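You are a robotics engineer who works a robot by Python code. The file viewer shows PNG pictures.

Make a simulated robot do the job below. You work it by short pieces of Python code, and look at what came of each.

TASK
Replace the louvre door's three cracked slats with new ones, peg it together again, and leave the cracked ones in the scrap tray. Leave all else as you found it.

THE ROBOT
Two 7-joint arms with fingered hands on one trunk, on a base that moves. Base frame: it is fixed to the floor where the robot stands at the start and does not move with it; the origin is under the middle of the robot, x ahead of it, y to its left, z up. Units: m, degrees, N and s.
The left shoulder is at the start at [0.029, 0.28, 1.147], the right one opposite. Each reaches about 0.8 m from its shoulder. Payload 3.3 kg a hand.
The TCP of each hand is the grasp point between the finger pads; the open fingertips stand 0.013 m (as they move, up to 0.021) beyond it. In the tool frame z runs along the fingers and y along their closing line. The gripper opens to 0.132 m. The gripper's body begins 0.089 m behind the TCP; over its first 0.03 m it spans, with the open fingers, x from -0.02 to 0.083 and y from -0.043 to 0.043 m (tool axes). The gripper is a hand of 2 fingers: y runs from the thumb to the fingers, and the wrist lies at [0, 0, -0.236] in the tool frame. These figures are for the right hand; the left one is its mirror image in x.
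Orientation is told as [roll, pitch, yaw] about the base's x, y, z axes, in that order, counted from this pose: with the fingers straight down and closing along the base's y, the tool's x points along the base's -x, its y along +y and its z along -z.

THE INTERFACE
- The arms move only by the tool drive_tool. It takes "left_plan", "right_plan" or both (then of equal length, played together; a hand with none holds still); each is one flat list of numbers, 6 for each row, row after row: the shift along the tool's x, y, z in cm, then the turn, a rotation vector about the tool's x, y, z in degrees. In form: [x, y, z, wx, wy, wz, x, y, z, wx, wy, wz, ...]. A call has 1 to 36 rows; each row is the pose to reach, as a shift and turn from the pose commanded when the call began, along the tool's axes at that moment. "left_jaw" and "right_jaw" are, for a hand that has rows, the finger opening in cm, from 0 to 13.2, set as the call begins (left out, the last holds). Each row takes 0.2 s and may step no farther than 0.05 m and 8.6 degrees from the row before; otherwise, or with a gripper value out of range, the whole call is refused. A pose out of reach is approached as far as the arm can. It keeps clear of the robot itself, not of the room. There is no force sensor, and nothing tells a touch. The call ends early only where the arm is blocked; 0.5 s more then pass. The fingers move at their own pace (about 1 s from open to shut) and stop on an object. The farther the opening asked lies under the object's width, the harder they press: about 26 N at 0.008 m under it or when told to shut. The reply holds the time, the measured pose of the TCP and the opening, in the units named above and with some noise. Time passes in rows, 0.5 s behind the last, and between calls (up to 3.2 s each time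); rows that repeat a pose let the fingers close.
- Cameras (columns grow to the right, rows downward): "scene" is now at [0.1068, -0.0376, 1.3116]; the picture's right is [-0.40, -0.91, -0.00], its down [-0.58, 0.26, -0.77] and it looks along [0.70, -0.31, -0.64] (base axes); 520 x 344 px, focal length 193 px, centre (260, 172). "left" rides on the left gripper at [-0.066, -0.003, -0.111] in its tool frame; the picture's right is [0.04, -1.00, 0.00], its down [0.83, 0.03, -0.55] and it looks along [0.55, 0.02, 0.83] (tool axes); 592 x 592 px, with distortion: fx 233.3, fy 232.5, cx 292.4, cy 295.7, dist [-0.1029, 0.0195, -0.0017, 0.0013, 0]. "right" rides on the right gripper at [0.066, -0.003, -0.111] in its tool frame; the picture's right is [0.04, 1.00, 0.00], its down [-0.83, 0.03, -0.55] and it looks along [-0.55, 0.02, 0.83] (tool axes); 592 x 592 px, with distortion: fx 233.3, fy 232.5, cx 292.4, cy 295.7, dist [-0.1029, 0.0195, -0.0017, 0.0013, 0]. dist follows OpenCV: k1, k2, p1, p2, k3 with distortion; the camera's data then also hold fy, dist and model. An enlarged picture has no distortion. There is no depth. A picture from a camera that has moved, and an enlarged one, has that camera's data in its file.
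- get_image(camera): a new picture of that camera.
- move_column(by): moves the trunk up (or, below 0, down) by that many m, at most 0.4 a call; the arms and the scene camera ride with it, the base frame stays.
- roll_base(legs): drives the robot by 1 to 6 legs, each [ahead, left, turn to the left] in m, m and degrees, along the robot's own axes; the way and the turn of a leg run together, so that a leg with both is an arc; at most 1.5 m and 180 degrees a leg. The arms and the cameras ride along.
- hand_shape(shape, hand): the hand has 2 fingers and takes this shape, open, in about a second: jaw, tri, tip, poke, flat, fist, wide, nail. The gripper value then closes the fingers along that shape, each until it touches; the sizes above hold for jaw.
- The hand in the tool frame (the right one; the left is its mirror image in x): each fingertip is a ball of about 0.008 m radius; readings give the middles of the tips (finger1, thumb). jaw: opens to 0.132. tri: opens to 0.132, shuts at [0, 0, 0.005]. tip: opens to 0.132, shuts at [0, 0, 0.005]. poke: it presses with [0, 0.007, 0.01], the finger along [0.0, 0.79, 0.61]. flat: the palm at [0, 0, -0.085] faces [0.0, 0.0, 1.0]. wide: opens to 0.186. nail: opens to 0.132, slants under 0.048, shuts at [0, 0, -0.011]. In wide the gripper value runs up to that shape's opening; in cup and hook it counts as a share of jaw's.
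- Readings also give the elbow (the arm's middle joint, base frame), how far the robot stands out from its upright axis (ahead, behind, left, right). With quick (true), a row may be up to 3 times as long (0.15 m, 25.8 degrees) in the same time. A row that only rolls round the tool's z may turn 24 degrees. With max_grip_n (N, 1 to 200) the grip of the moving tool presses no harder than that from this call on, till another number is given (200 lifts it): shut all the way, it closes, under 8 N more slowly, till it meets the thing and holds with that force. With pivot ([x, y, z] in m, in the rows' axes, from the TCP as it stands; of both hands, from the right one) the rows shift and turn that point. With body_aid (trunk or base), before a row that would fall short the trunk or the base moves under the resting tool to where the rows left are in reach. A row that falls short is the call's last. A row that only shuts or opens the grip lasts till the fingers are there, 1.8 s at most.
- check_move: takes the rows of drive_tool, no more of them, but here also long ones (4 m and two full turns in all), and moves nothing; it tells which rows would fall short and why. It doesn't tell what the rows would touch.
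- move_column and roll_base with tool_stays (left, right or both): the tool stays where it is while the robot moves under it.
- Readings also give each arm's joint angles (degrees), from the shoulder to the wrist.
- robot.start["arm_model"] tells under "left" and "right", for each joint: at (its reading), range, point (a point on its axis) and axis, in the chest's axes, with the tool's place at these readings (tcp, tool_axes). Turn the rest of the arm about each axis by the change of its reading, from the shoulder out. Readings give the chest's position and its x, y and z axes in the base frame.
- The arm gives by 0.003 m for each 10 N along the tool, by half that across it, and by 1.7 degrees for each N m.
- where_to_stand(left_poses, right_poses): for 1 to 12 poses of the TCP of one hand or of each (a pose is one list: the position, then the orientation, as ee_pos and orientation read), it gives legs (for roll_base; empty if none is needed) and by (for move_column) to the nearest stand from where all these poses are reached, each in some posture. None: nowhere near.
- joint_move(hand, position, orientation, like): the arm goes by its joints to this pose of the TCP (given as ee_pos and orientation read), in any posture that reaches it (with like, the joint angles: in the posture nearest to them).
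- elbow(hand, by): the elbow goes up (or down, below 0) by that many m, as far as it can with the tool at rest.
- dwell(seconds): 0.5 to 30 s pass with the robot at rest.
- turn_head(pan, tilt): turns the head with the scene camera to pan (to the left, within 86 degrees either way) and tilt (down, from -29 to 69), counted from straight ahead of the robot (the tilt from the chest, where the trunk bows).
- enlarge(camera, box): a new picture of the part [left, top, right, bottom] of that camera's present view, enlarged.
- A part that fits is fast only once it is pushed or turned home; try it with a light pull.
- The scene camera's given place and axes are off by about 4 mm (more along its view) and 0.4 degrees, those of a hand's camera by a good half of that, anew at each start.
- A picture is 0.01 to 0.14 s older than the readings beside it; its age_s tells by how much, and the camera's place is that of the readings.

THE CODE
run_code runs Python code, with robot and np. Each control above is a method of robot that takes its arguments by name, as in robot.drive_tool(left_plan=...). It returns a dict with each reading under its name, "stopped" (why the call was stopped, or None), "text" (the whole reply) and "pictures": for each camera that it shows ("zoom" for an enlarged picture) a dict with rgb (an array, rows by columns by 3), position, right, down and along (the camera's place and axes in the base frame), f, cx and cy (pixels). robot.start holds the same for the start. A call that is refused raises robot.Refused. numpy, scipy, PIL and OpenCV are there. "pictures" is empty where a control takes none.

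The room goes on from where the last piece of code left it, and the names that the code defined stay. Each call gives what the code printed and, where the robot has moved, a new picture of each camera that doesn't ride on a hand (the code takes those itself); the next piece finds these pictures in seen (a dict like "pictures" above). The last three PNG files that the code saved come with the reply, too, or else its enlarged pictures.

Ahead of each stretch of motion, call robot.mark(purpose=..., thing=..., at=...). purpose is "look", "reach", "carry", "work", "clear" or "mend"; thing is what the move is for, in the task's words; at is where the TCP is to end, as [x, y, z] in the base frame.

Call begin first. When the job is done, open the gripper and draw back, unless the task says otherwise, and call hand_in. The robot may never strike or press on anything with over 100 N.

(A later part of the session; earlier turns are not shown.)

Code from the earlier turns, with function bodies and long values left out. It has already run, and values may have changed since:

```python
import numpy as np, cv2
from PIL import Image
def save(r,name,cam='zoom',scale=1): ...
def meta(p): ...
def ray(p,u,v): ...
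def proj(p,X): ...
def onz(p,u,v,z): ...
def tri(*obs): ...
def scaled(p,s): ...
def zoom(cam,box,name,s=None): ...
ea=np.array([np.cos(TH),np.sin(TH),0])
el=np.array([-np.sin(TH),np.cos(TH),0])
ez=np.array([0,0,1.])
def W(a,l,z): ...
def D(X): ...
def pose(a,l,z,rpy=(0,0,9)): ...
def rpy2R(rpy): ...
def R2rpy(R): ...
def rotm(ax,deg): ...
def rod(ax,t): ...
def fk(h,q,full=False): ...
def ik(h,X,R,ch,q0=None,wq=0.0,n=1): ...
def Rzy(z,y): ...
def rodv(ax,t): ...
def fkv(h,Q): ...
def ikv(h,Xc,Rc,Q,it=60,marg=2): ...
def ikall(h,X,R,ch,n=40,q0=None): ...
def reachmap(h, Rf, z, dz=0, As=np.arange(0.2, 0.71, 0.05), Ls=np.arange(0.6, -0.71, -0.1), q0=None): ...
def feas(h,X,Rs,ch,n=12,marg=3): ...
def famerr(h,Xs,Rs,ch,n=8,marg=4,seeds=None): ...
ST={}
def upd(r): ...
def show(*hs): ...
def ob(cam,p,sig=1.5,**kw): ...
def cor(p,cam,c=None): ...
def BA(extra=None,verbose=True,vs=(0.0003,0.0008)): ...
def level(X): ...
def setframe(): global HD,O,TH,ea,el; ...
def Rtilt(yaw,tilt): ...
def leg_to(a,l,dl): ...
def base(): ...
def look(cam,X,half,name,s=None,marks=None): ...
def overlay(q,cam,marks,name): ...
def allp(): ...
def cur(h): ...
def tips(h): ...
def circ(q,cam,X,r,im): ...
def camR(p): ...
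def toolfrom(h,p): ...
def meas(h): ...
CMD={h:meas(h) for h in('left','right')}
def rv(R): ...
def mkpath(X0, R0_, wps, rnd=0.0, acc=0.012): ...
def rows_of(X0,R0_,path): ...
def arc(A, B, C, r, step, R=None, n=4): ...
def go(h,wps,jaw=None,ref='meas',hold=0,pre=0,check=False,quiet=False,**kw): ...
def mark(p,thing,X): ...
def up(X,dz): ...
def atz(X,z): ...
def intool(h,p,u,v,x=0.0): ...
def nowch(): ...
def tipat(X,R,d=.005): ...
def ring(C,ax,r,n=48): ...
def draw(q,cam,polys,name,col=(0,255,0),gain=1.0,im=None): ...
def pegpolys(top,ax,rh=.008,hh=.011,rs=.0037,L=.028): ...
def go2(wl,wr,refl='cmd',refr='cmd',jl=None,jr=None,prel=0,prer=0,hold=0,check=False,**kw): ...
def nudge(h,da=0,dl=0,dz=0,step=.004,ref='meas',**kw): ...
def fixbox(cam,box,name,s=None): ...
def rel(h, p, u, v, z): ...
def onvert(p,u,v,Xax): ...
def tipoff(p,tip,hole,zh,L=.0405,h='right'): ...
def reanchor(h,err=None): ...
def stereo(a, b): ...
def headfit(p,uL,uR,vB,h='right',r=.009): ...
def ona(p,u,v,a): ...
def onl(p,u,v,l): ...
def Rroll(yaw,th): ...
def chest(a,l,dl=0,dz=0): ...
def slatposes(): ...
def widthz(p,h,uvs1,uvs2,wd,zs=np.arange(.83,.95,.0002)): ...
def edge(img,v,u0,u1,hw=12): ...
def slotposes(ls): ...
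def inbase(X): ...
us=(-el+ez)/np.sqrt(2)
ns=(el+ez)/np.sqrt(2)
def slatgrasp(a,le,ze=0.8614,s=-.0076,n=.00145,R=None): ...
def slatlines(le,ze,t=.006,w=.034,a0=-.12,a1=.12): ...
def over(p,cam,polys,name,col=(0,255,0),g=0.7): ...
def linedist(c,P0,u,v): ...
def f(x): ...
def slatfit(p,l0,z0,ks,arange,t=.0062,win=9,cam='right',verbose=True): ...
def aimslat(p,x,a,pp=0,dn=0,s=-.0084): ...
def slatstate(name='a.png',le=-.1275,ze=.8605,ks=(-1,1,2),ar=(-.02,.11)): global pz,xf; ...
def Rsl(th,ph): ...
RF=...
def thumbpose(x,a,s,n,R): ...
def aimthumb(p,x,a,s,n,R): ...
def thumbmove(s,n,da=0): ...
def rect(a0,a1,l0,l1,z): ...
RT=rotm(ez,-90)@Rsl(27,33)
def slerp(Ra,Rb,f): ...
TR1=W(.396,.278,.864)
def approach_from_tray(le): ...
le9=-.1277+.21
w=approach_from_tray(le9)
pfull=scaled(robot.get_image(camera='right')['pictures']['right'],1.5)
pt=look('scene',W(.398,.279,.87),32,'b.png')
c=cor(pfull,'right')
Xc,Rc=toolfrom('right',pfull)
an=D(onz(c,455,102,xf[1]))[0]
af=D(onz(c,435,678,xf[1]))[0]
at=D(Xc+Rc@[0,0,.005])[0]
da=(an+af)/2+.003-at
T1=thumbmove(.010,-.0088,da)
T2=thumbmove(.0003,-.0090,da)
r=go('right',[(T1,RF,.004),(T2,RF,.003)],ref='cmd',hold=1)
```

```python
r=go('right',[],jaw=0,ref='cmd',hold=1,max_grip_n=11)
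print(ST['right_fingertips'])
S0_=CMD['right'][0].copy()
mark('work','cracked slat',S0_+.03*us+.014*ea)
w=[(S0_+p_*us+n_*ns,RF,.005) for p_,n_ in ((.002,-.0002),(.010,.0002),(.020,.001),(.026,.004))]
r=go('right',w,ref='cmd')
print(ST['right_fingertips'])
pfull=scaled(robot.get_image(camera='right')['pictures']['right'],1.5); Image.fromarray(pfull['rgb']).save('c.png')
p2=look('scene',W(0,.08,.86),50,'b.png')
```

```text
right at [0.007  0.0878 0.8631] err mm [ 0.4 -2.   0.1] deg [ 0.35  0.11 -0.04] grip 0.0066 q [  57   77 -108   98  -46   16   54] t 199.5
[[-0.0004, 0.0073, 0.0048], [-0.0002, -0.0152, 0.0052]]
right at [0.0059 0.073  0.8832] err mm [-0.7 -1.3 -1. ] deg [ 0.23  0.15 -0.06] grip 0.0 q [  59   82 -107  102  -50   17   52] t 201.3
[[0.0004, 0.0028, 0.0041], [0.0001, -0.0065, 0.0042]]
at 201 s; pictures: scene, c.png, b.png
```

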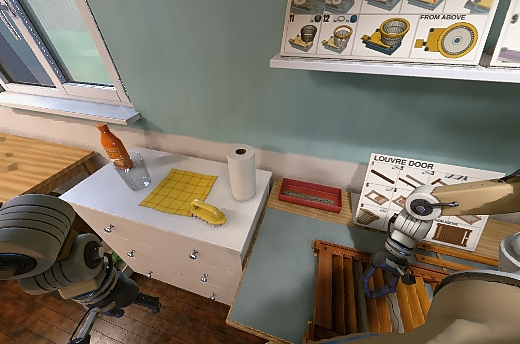

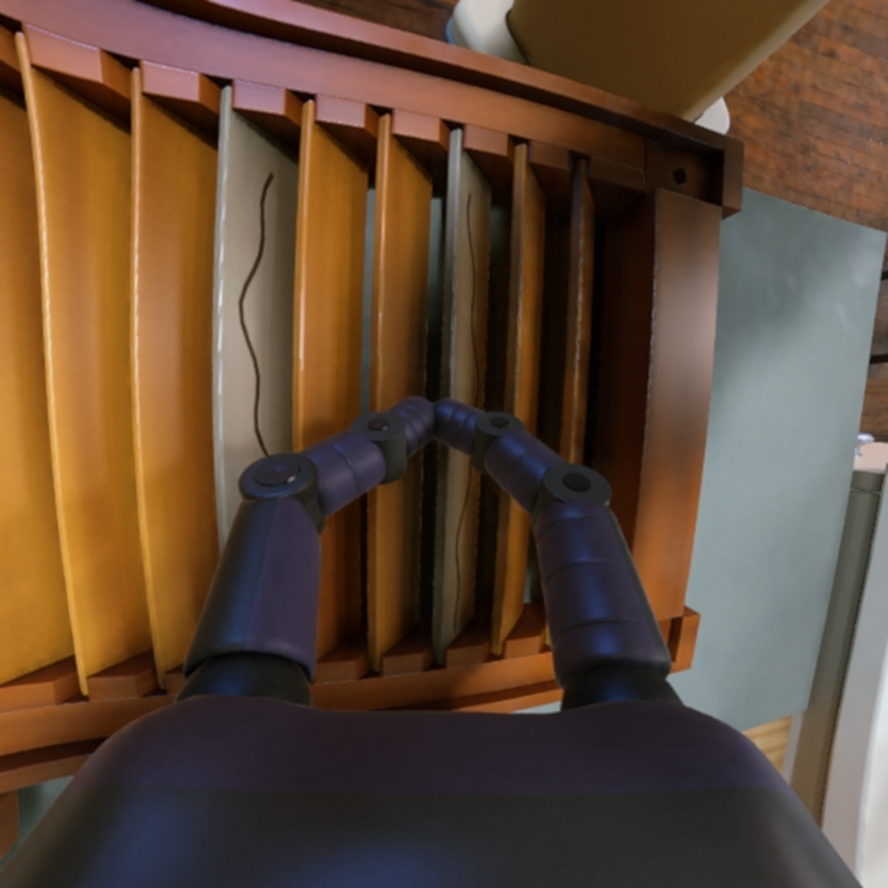

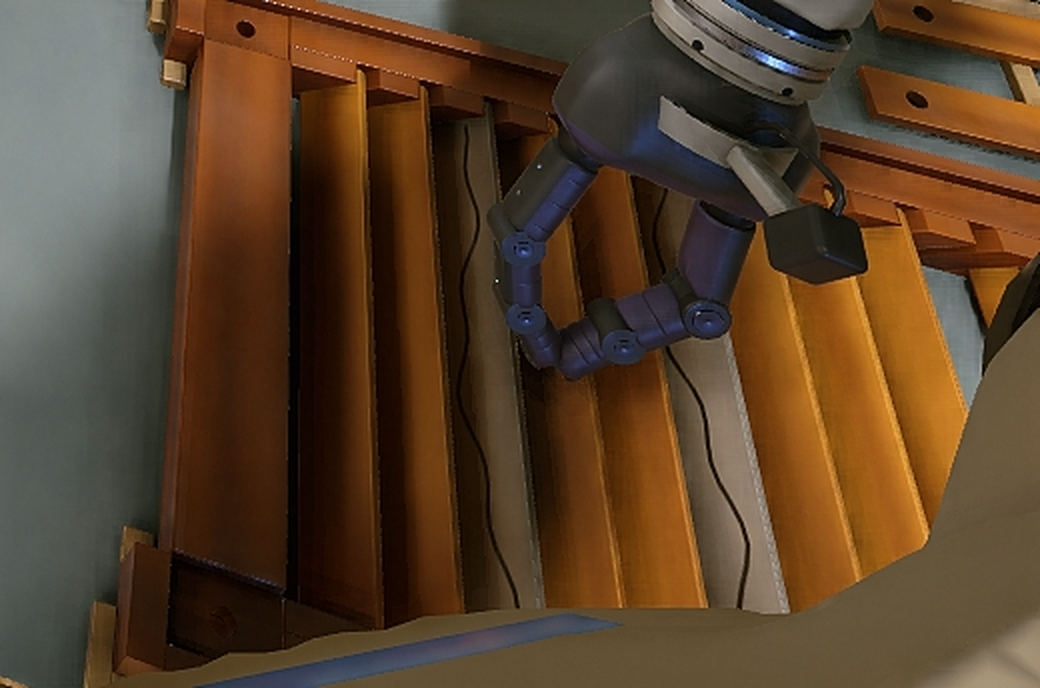

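```python
mark('mend','cracked slat',W(.006,le9+.005,.860))
T1=S0_+.014*us+.0005*ns
r=go('right',[(T1,RF,.005)],ref='cmd',jaw=1.05,pre=2,hold=1,max_grip_n=200)
slatstate('a.png',le=le9,ks=(-2,-1,0,1,2),ar=(-.06,.06))
```

```text
right at [0.0056 0.079  0.8718] err mm [-1.  -1.4 -1.5] deg [ 0.09  0.26 -0.18] grip 0.0091 q [  58   80 -107  100  -48   17   53] t 203.5
fit [0.0822 0.86  ] n [(-2, 15), (-1, 7), (0, 26), (1, 21), (2, 17)] med 0.41
finger s,n -0.3 15.3 [-0.0002, 0.0137, 0.0046]
thumb s,n 14.5 -7.4 [-0.0004, -0.0134, 0.0043]
at 204 s; pictures: scene, a.png
```

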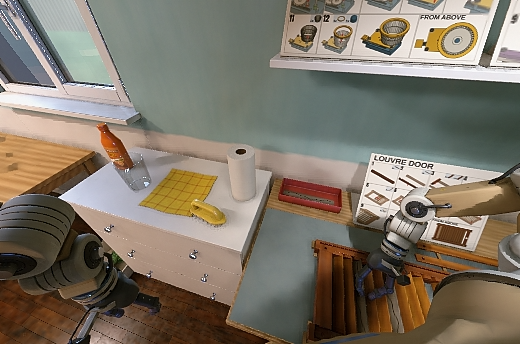

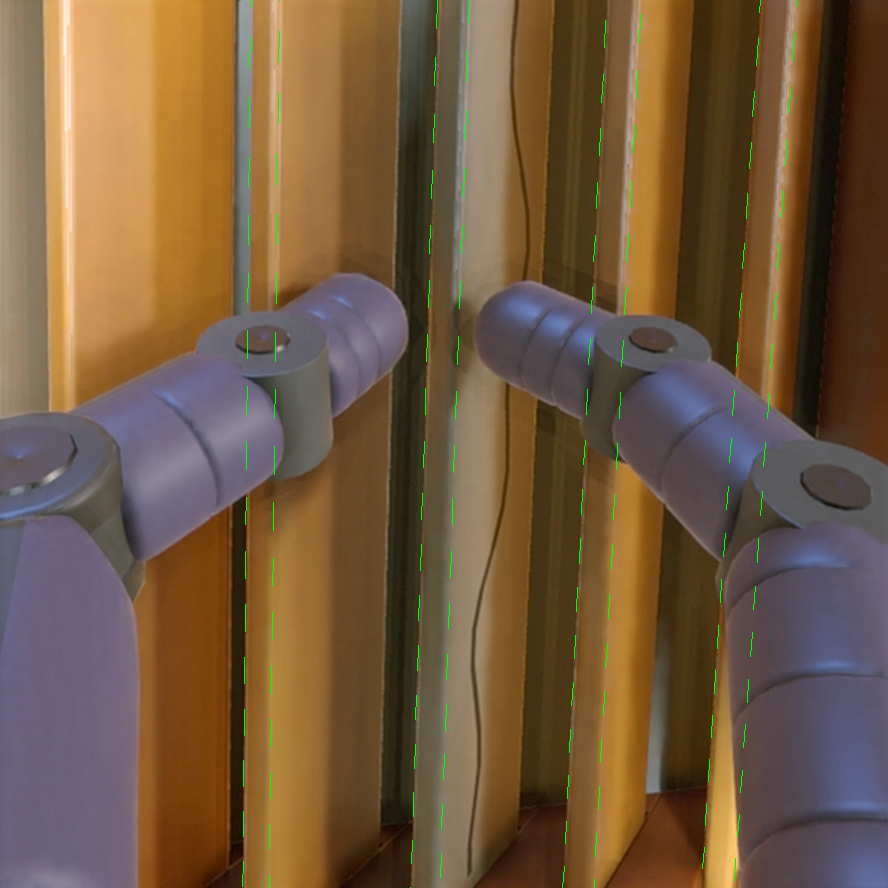

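```python
TB=np.array([0,-.0135,.0046])
T1=thumbmove(.008,-.0095); T2=thumbmove(-.002,-.0101)
r=go('right',[(T1,RF,.004),(T2,RF,.003)],ref='cmd')
slatstate('c.png',le=le9,ks=(-2,-1,1,2),ar=(-.06,.06))
r=go('right',[],jaw=0,ref='cmd',hold=1,max_grip_n=11)
slatstate('a.png',le=le9,ks=(-2,-1,1,2),ar=(-.06,.06))
p2=look('scene',W(0,.08,.86),22,'b.png')
```

```text
right at [0.0068 0.0876 0.8613] err mm [ 0.2 -2.6  1.5] deg [-0.23  0.17 -0.13] grip 0.0105 q [  57   77 -107   98  -47   16   54] t 205.2
fit [0.082  0.8609] n [(-2, 0), (-1, 15), (1, 22), (2, 16)] med 0.43
finger s,n -13.9 11.4 [0.0001, 0.0116, 0.0053]
thumb s,n 0.3 -9.1 [-0.0004, -0.0134, 0.0043]
right at [0.0073 0.0889 0.8601] err mm [ 0.7 -1.2  0.3] deg [ 0.14  0.11 -0.05] grip 0.0064 q [  56   77 -107   98  -47   16   54] t 206.1
fit [0.0821 0.8608] n [(-2, 0), (-1, 17), (1, 21), (2, 16)] med 0.0
finger s,n -13.3 9.3 [0.0001, 0.0085, 0.0046]
thumb s,n -2.5 -8.8 [-0.0003, -0.0126, 0.0053]
at 206 s; pictures: scene, c.png, a.png, b.png
```

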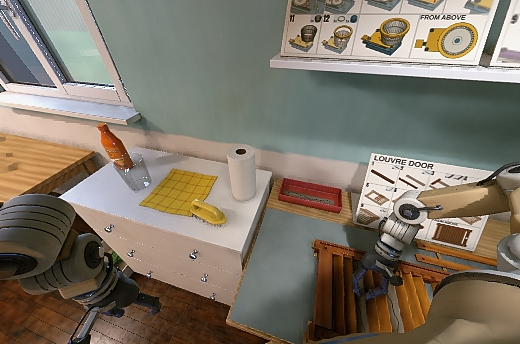

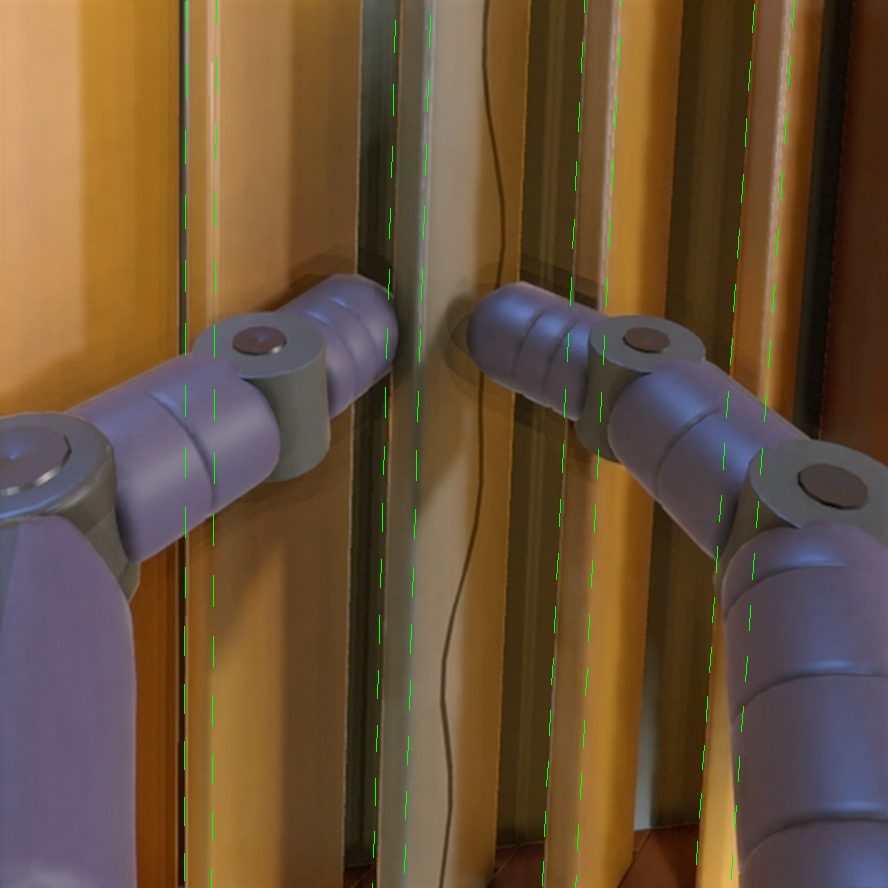

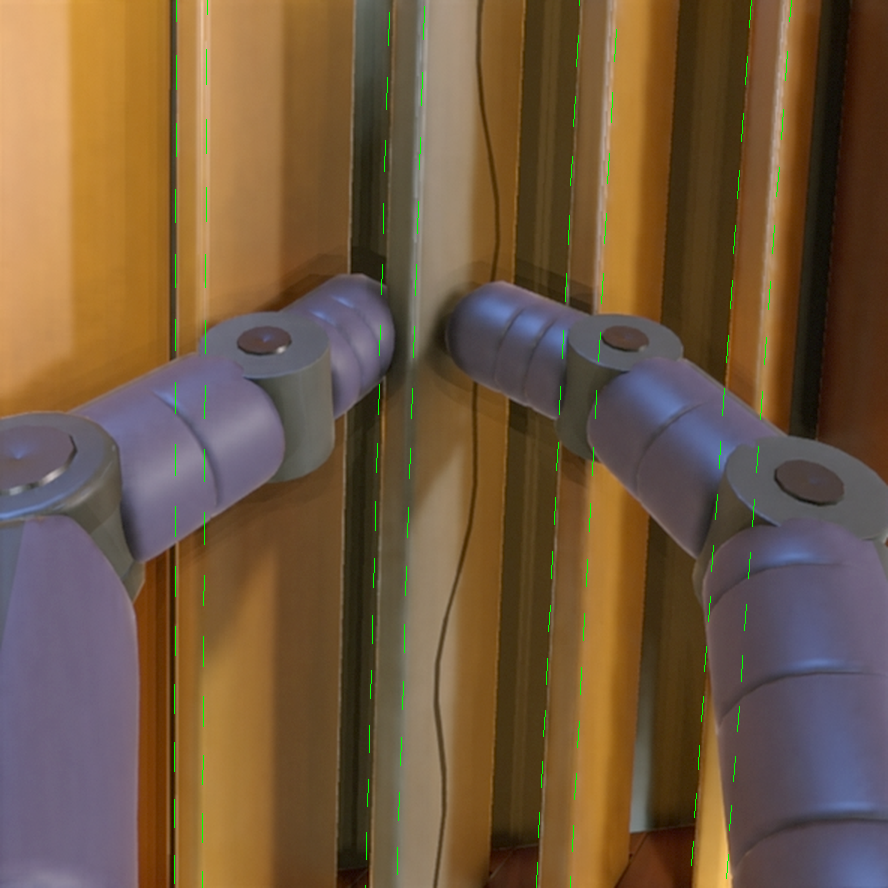

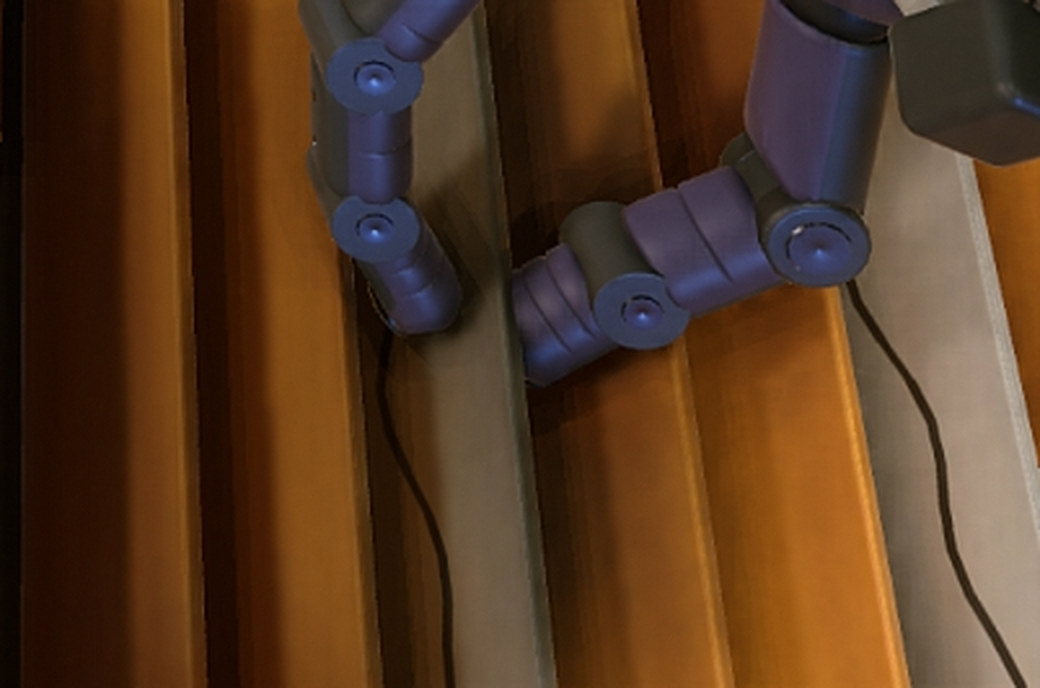

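```python
S0_=CMD['right'][0].copy()
mark('work','cracked slat',S0_+.03*us+.014*ea)
w=[(S0_+p_*us+n_*ns,RF,.004) for p_,n_ in ((.002,.0008),(.010,.0012),(.020,.002))]
r=go('right',w,ref='cmd')
print(ST['right_fingertips'])
pfull=scaled(robot.get_image(camera='right')['pictures']['right'],1.5); Image.fromarray(pfull['rgb']).save('c.png')
p2=look('scene',W(0,.08,.86),50,'b.png')
```

```text
right at [0.0066 0.0772 0.873 ] err mm [-0.  -0.2 -2.3] deg [ 0.57  0.15 -0.12] grip 0.0052 q [  57   80 -107  100  -48   17   52] t 207.6
[[-0.0004, 0.0071, 0.0045], [-0.0003, -0.014, 0.0058]]
at 208 s; pictures: scene, c.png, b.png
```

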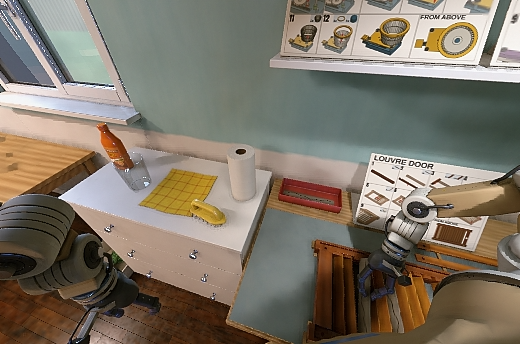

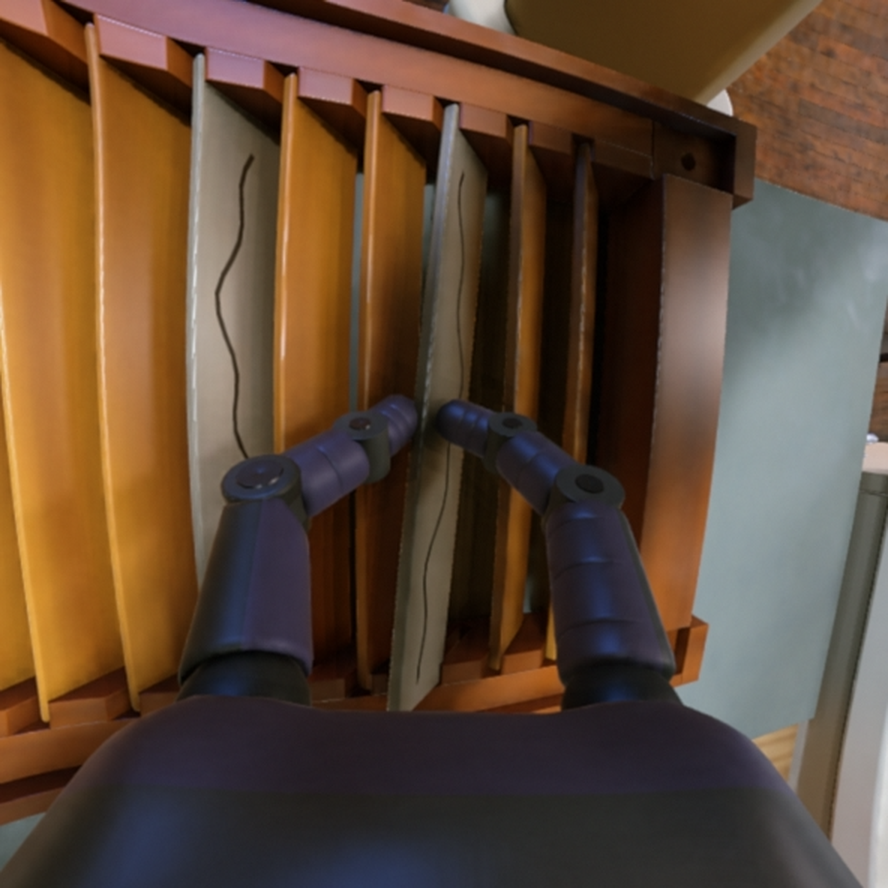

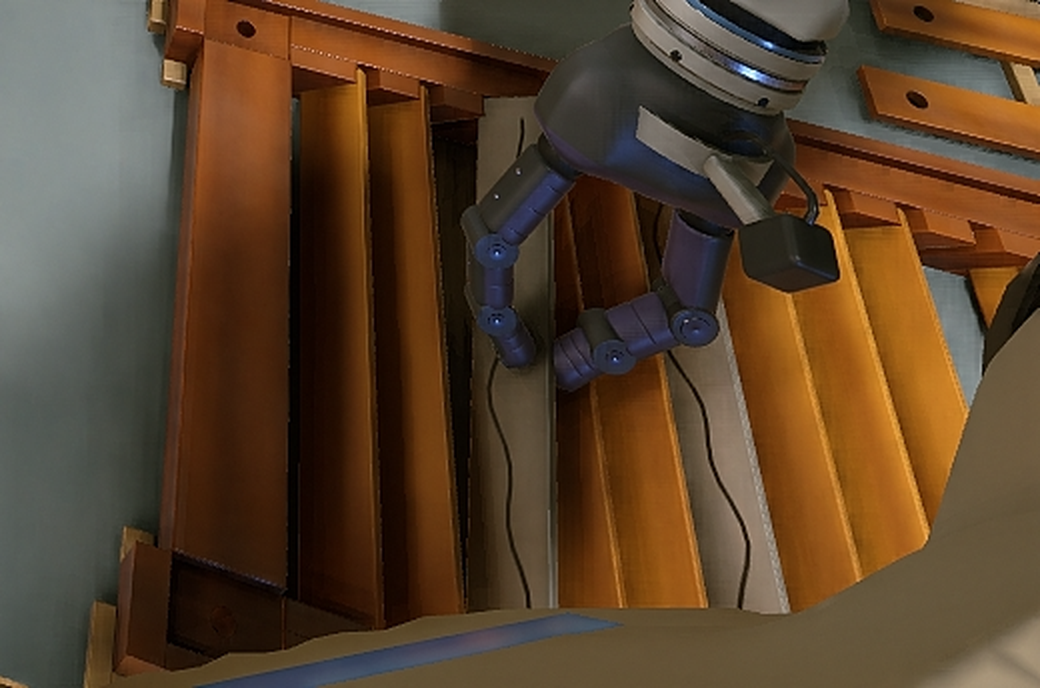

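```python
S1_=CMD['right'][0].copy()
S2_=S1_+.010*us+.005*ns+.0145*ea
w=[(S1_+.008*us+.004*ns+.001*ea,RF,.004),(S2_,RF,.004),(S2_+.010*ez-.003*el+.001*ea,RF,.006),(S2_+.03*ez-.006*el,RF,.012)]
r=go('right',w,ref='cmd')
print(ST['right_fingertips'])
pfull=scaled(robot.get_image(camera='right')['pictures']['right'],1.5); Image.fromarray(pfull['rgb']).save('c.png')
p2=look('scene',W(0,.08,.88),55,'b.png')
```

```text
right at [0.0215 0.0651 0.9151] err mm [ 0.4 -2.7 -0.9] deg [ 0.09  0.09 -0.17] grip 0.0015 q [  63   86 -102  103  -58   19   51] t 210.1
[[0.0, 0.0056, 0.0038], [0.0003, -0.0103, 0.0039]]
at 210 s; pictures: scene, c.png, b.png
```

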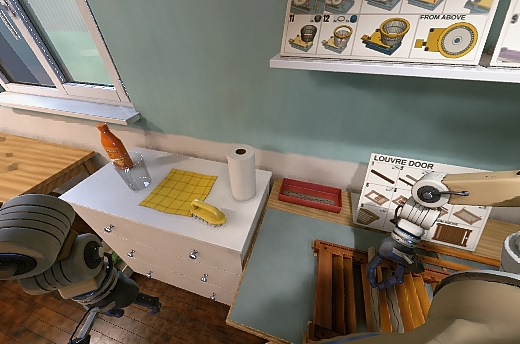

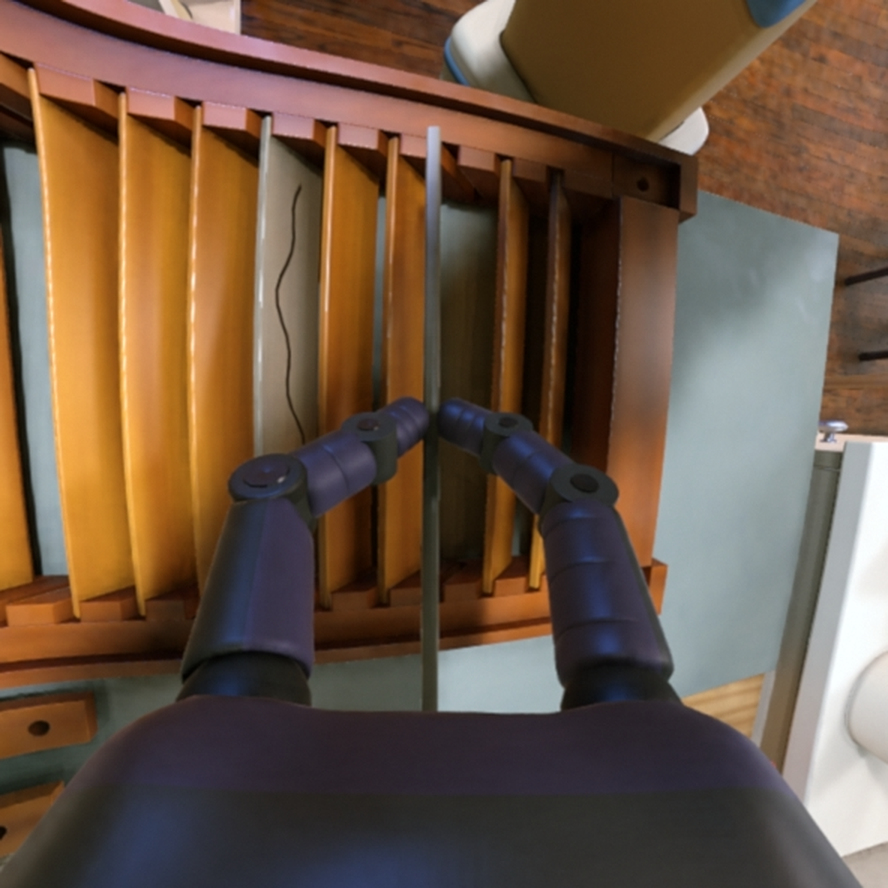

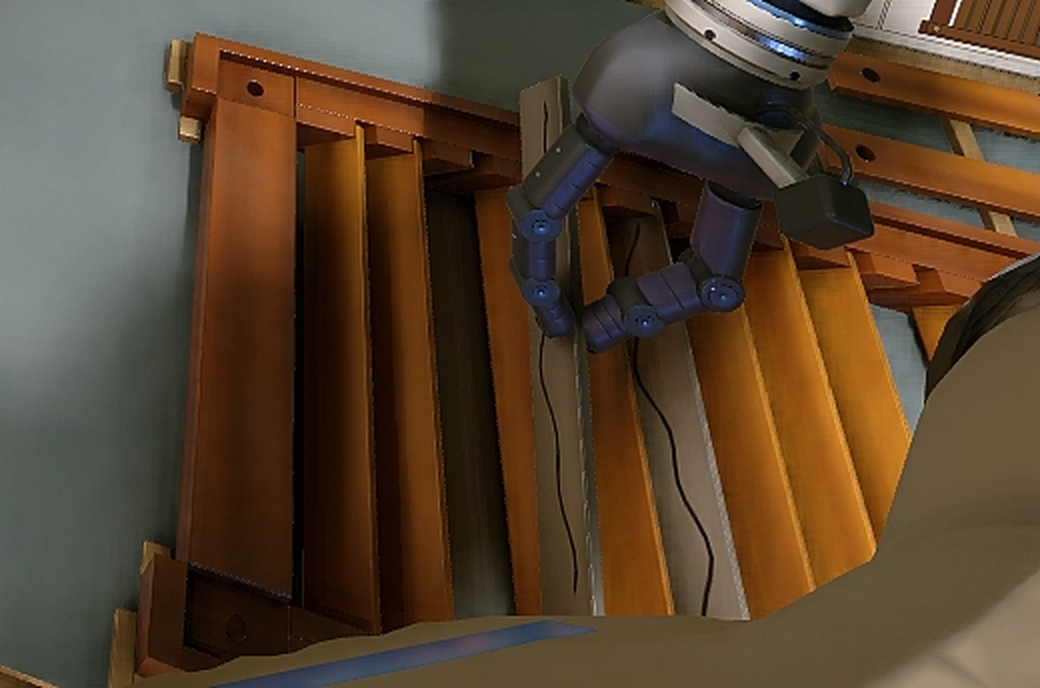

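```python
pz=zoom('right',[252,240,332,320],'a.png')
g=(np.clip((pz['rgb']/255.)**0.55,0,1)*255).astype(np.uint8); Image.fromarray(g).save('a.png')
p2=look('scene',meas('right')[0],14,'b.png')
g=(np.clip((p2['rgb']/255.)**0.6,0,1)*255).astype(np.uint8); Image.fromarray(g).save('b.png')
p3=look('left',meas('right')[0],25,'c.png')
```

```text
at 210 s; pictures: a.png, b.png, c.png
```

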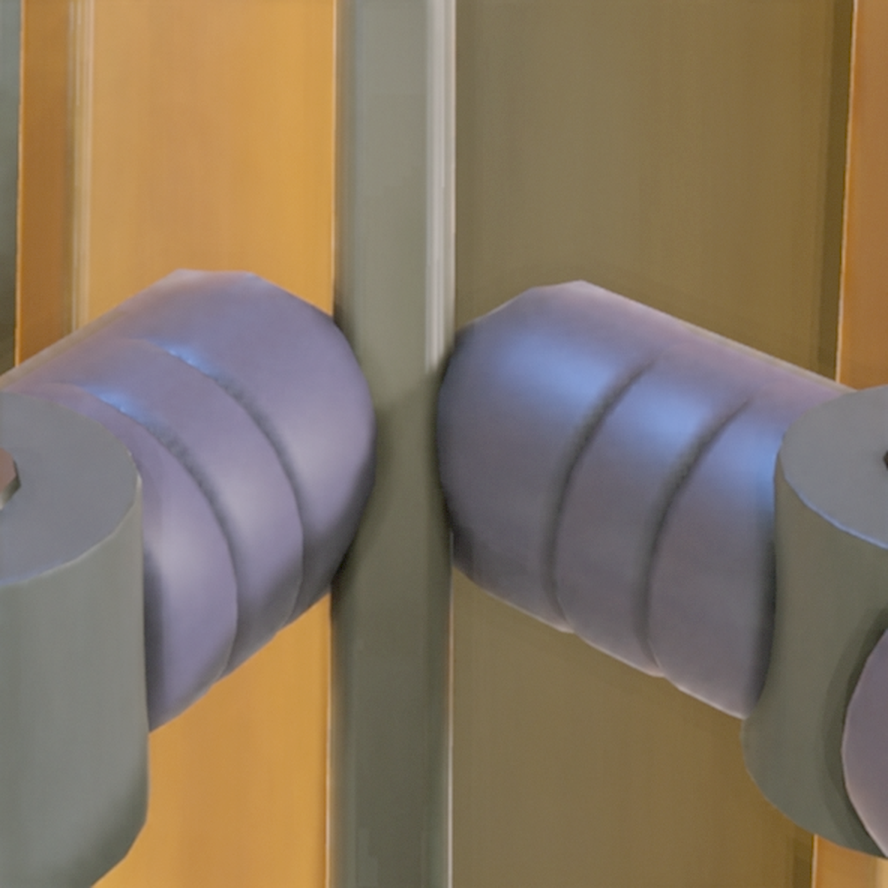

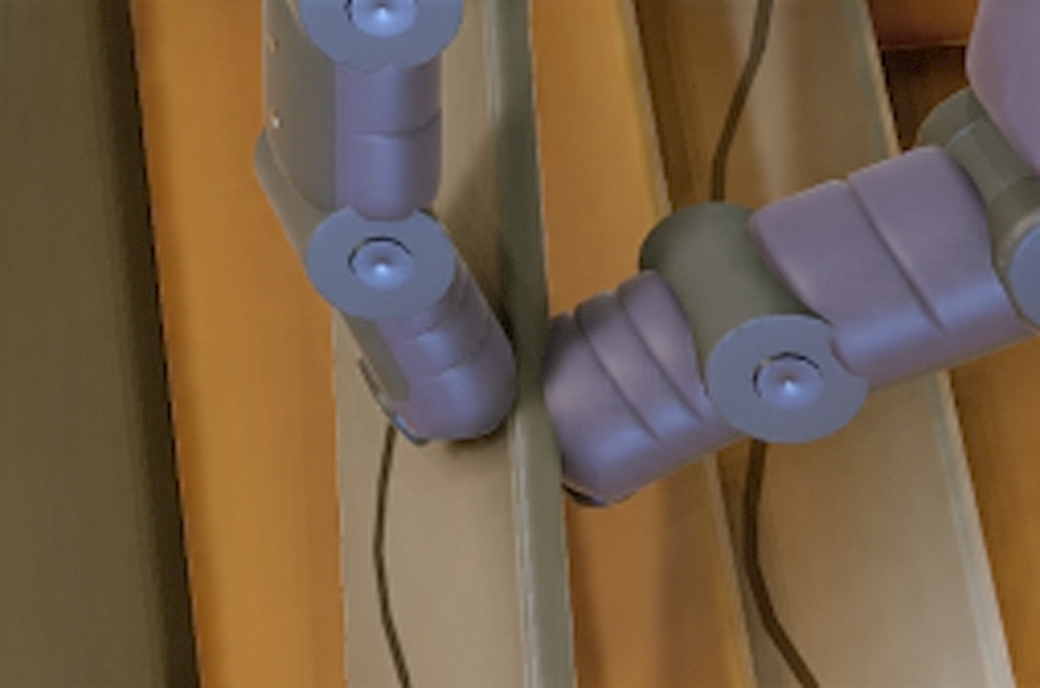

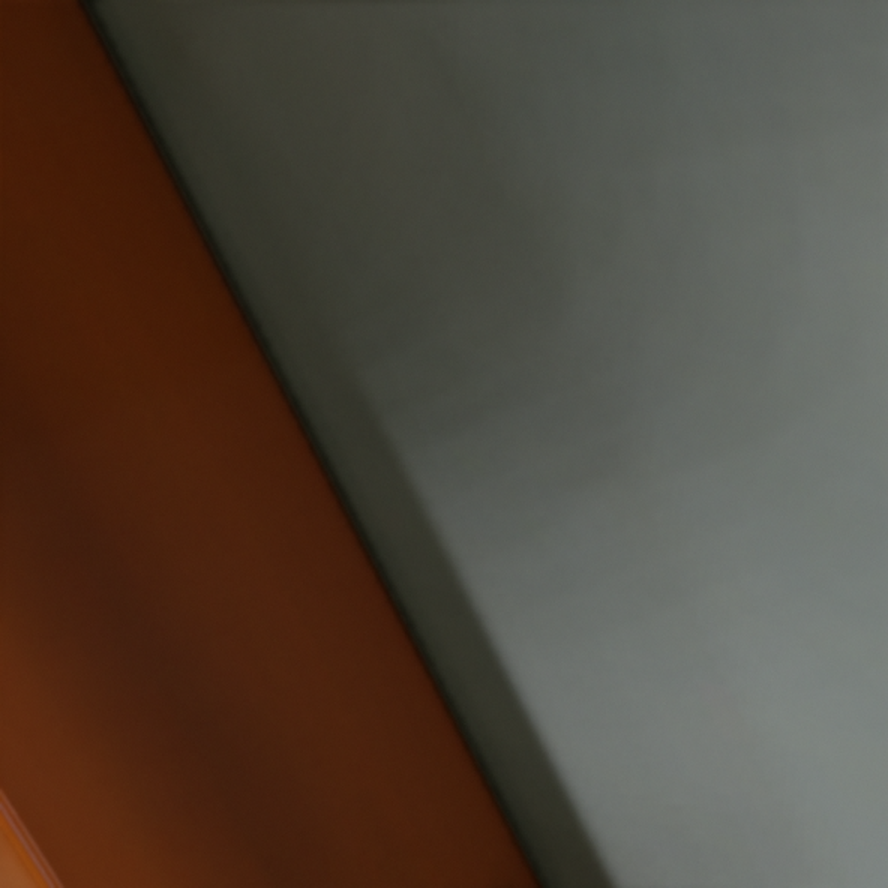

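```python
p2=look('scene',W(0.02,.08,.88),55,'b.png')
Xc,Rc=meas('right'); c=cor(p2,'scene')
def onplane(c,u,v,P,n):
    o,d=ray(c,u,v); return o+d*((P-o)@n)/(d@n)
print(c['position']-Xc, Rc[:,1])
g=(np.clip((p2['rgb']/255.)**0.6,0,1)*255).astype(np.uint8); Image.fromarray(g).save('b.png')
```

```text
[-0.3335  0.2139  0.6005] [-0.1309  0.969   0.2097]
at 210 s; pictures: b.png
```

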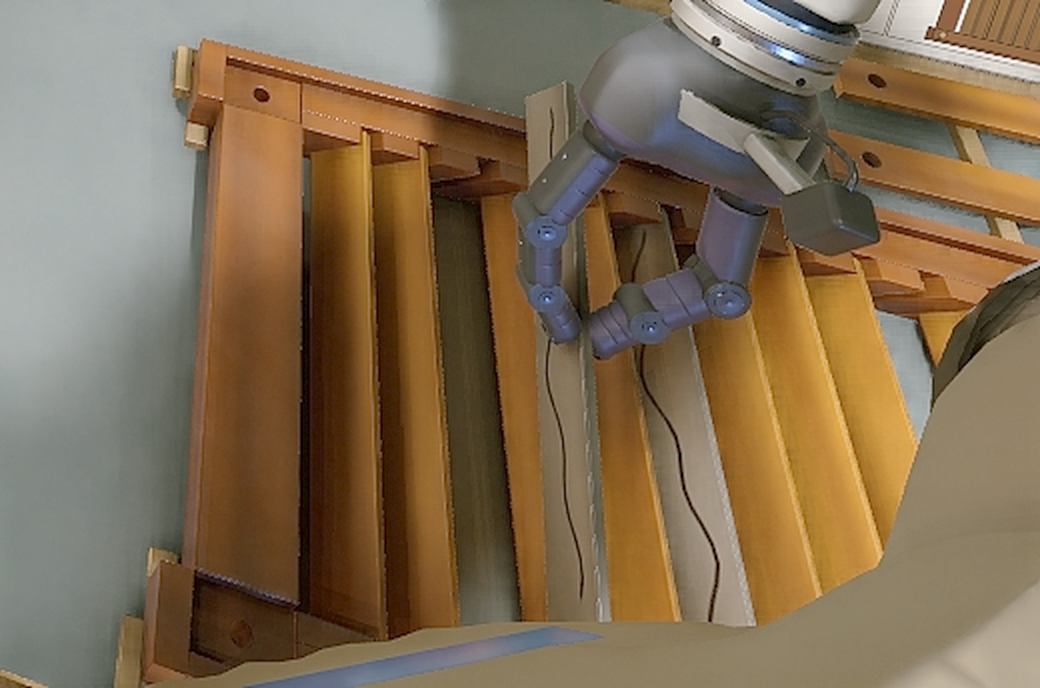

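```python
P=Xc+Rc@[0,-.0023+.003,0]; n=Rc[:,1]
upv=-Rroll(0,12)[:,2]
Bm=Xc+Rc@[0,-.0023,.0039]
for nm,(u,v) in {'far top':(565,82),'far bot':(526,96),'near top':(597,618),'near bot':(548,620),'mid top':(580,325)}.items():
    X=onplane(c,u,v,P,n); print(nm,D(X),'rel a,up',round((X-Bm)@ea*1e3,1),round((X-Bm)@upv*1e3,1))
```

```text
far top [0.1348 0.062  0.9313] rel a,up 115.1 20.0
far bot [0.1431 0.069  0.8988] rel a,up 123.4 -13.2
near top [-0.0871  0.0698  0.8983] rel a,up -106.8 -13.9
near bot [-0.0838  0.0766  0.8665] rel a,up -103.5 -46.5
mid top [0.0199 0.066  0.9146] rel a,up 0.2 2.8
at 210 s; pictures: none, as the robot has not moved
```

```python
RU=Rsl(2,36.7); BC=np.array([0,-.002,.0042])
def ballpose(a,l,z,R,B=BC): return W(a,l,z)-R@B
off=np.array([0,0,.001])+.002*el-.0005*ea
mark('mend','cracked slat',ballpose(.004,.0645,.890,RU))
w=[(ballpose(.014,.0645,.912,RU)+off,RU,.008,5),(ballpose(.004,.0645,.908,RU)+off,RU,.006),(ballpose(.004,.0645,.8995,RU)+off,RU,.004)]
r=go('right',w,ref='cmd',hold=1)
print(ST['right_fingertips'])
pfull=scaled(robot.get_image(camera='right')['pictures']['right'],1.5); Image.fromarray(pfull['rgb']).save('c.png')
p2=look('scene',W(0.06,.07,.88),35,'b.png')
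g=(np.clip((p2['rgb']/255.)**0.6,0,1)*255).astype(np.uint8); Image.fromarray(g).save('b.png')
pz=zoom('right',[252,240,332,320],'a.png')
```

```text
right at [0.0068 0.0653 0.9046] err mm [ 0.8 -3.1  0.7] deg [ 0.11  0.15 -0.1 ] grip 0.0015 q [  62   74 -103   94  -69   22   55] t 212.1
[[0.0, 0.0056, 0.0038], [0.0003, -0.0103, 0.0039]]
at 212 s; pictures: scene, c.png, b.png, a.png
```

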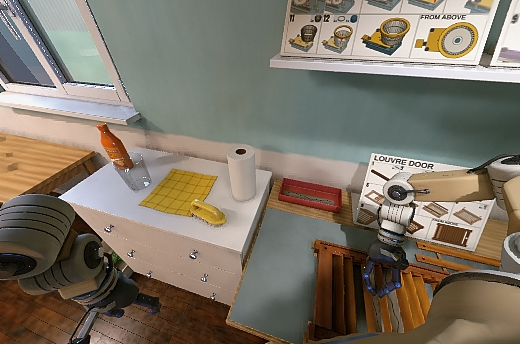

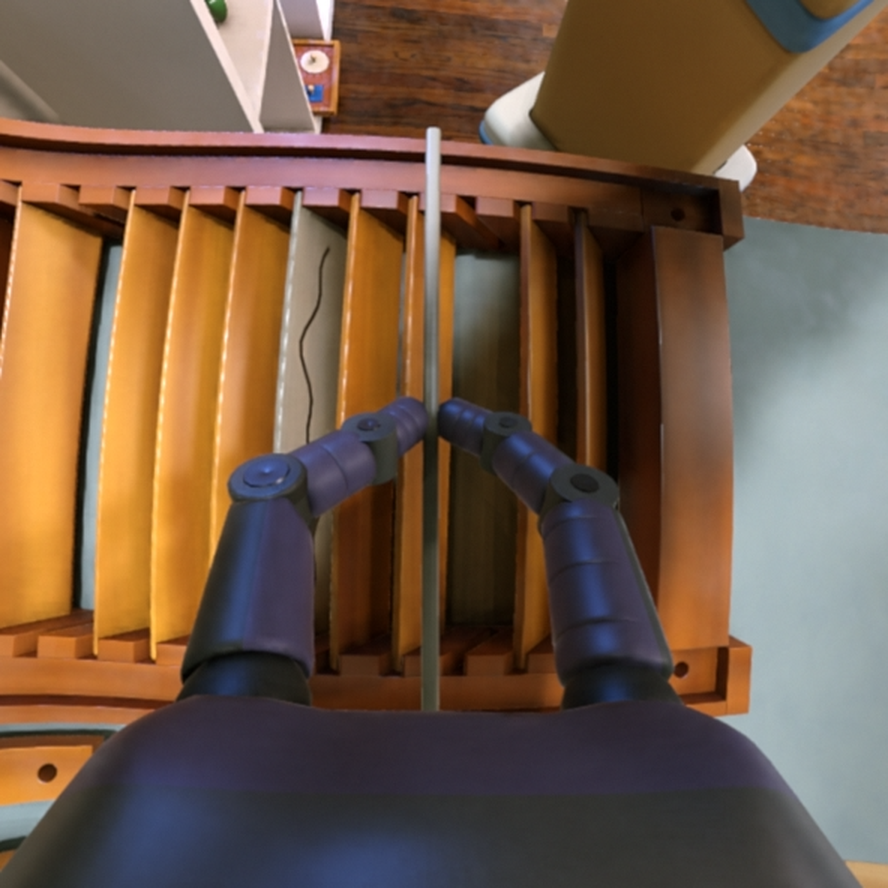

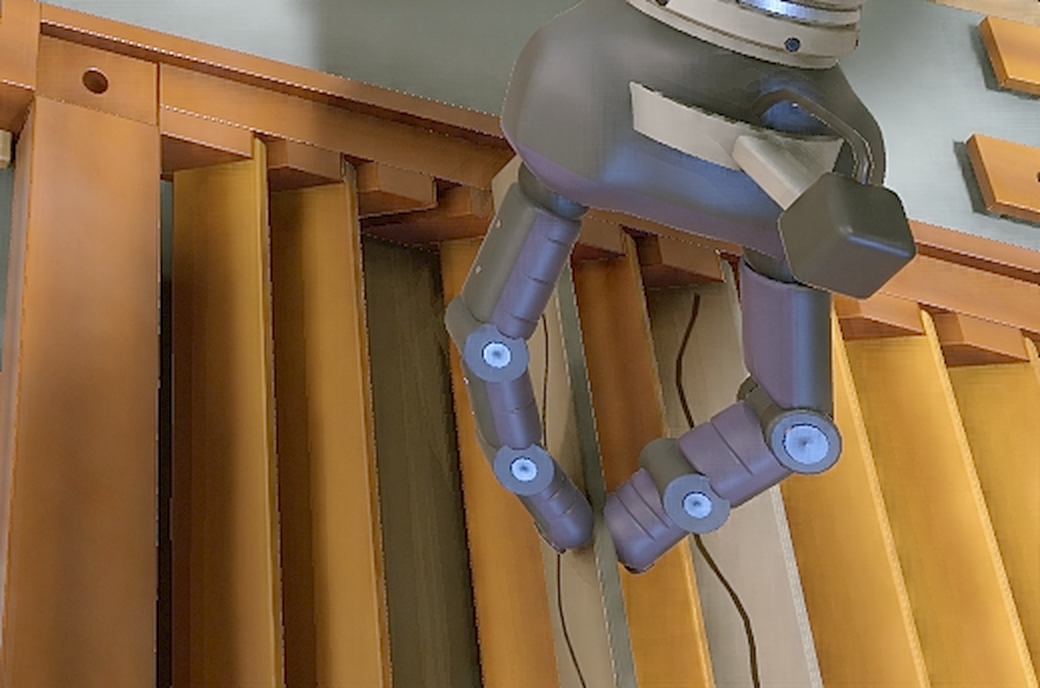

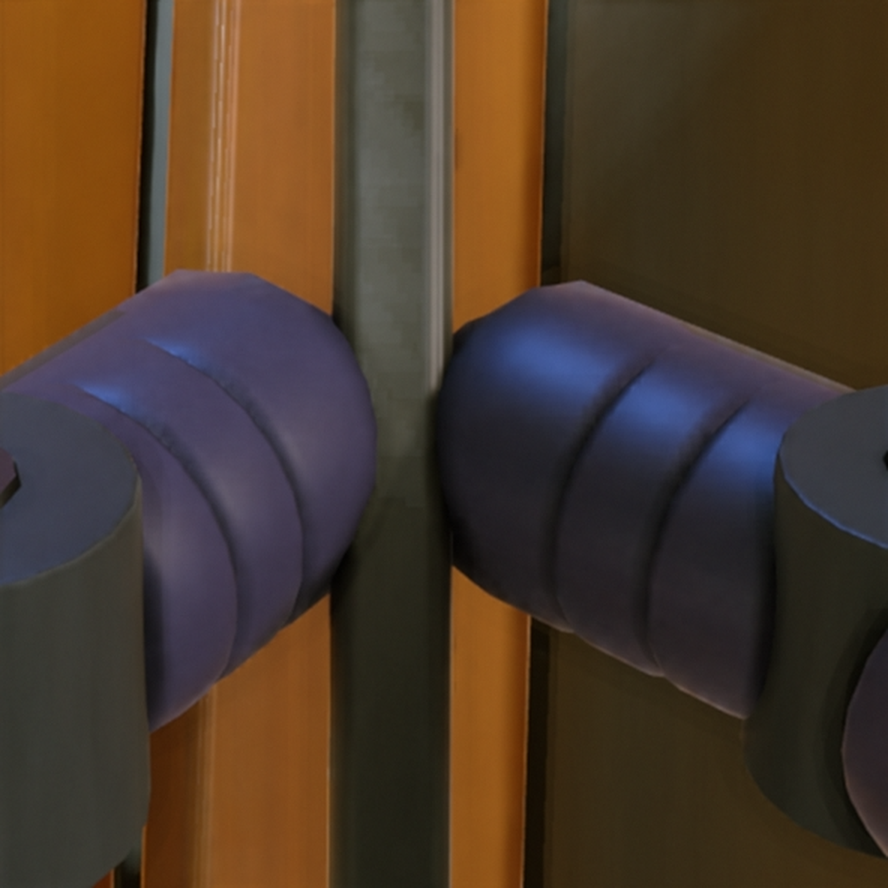

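```python
X0_=CMD['right'][0].copy()
r=go('right',[(up(X0_,-.0035),RU,.004)],ref='cmd')
pz=zoom('right',[252,240,332,320],'a.png')
r=go('right',[(up(X0_,-.0125)-.0015*el,RU,.005)],ref='cmd',jaw=0.95,pre=1,max_grip_n=200)
pfull=scaled(robot.get_image(camera='right')['pictures']['right'],1.5); Image.fromarray(pfull['rgb']).save('c.png')
pz=zoom('right',[252,240,332,320],'b.png')
```

```text
right at [0.0067 0.0654 0.9002] err mm [ 0.7 -2.9 -0.2] deg [ 0.08  0.16 -0.07] grip 0.0019 q [  62   73 -103   93  -68   22   54] t 212.8
right at [0.0065 0.0641 0.8916] err mm [ 0.5 -2.8  0.2] deg [ 0.1   0.12 -0.06] grip 0.0108 q [  60   72 -103   91  -67   22   54] t 214.6
at 215 s; pictures: scene, a.png, c.png, b.png
```

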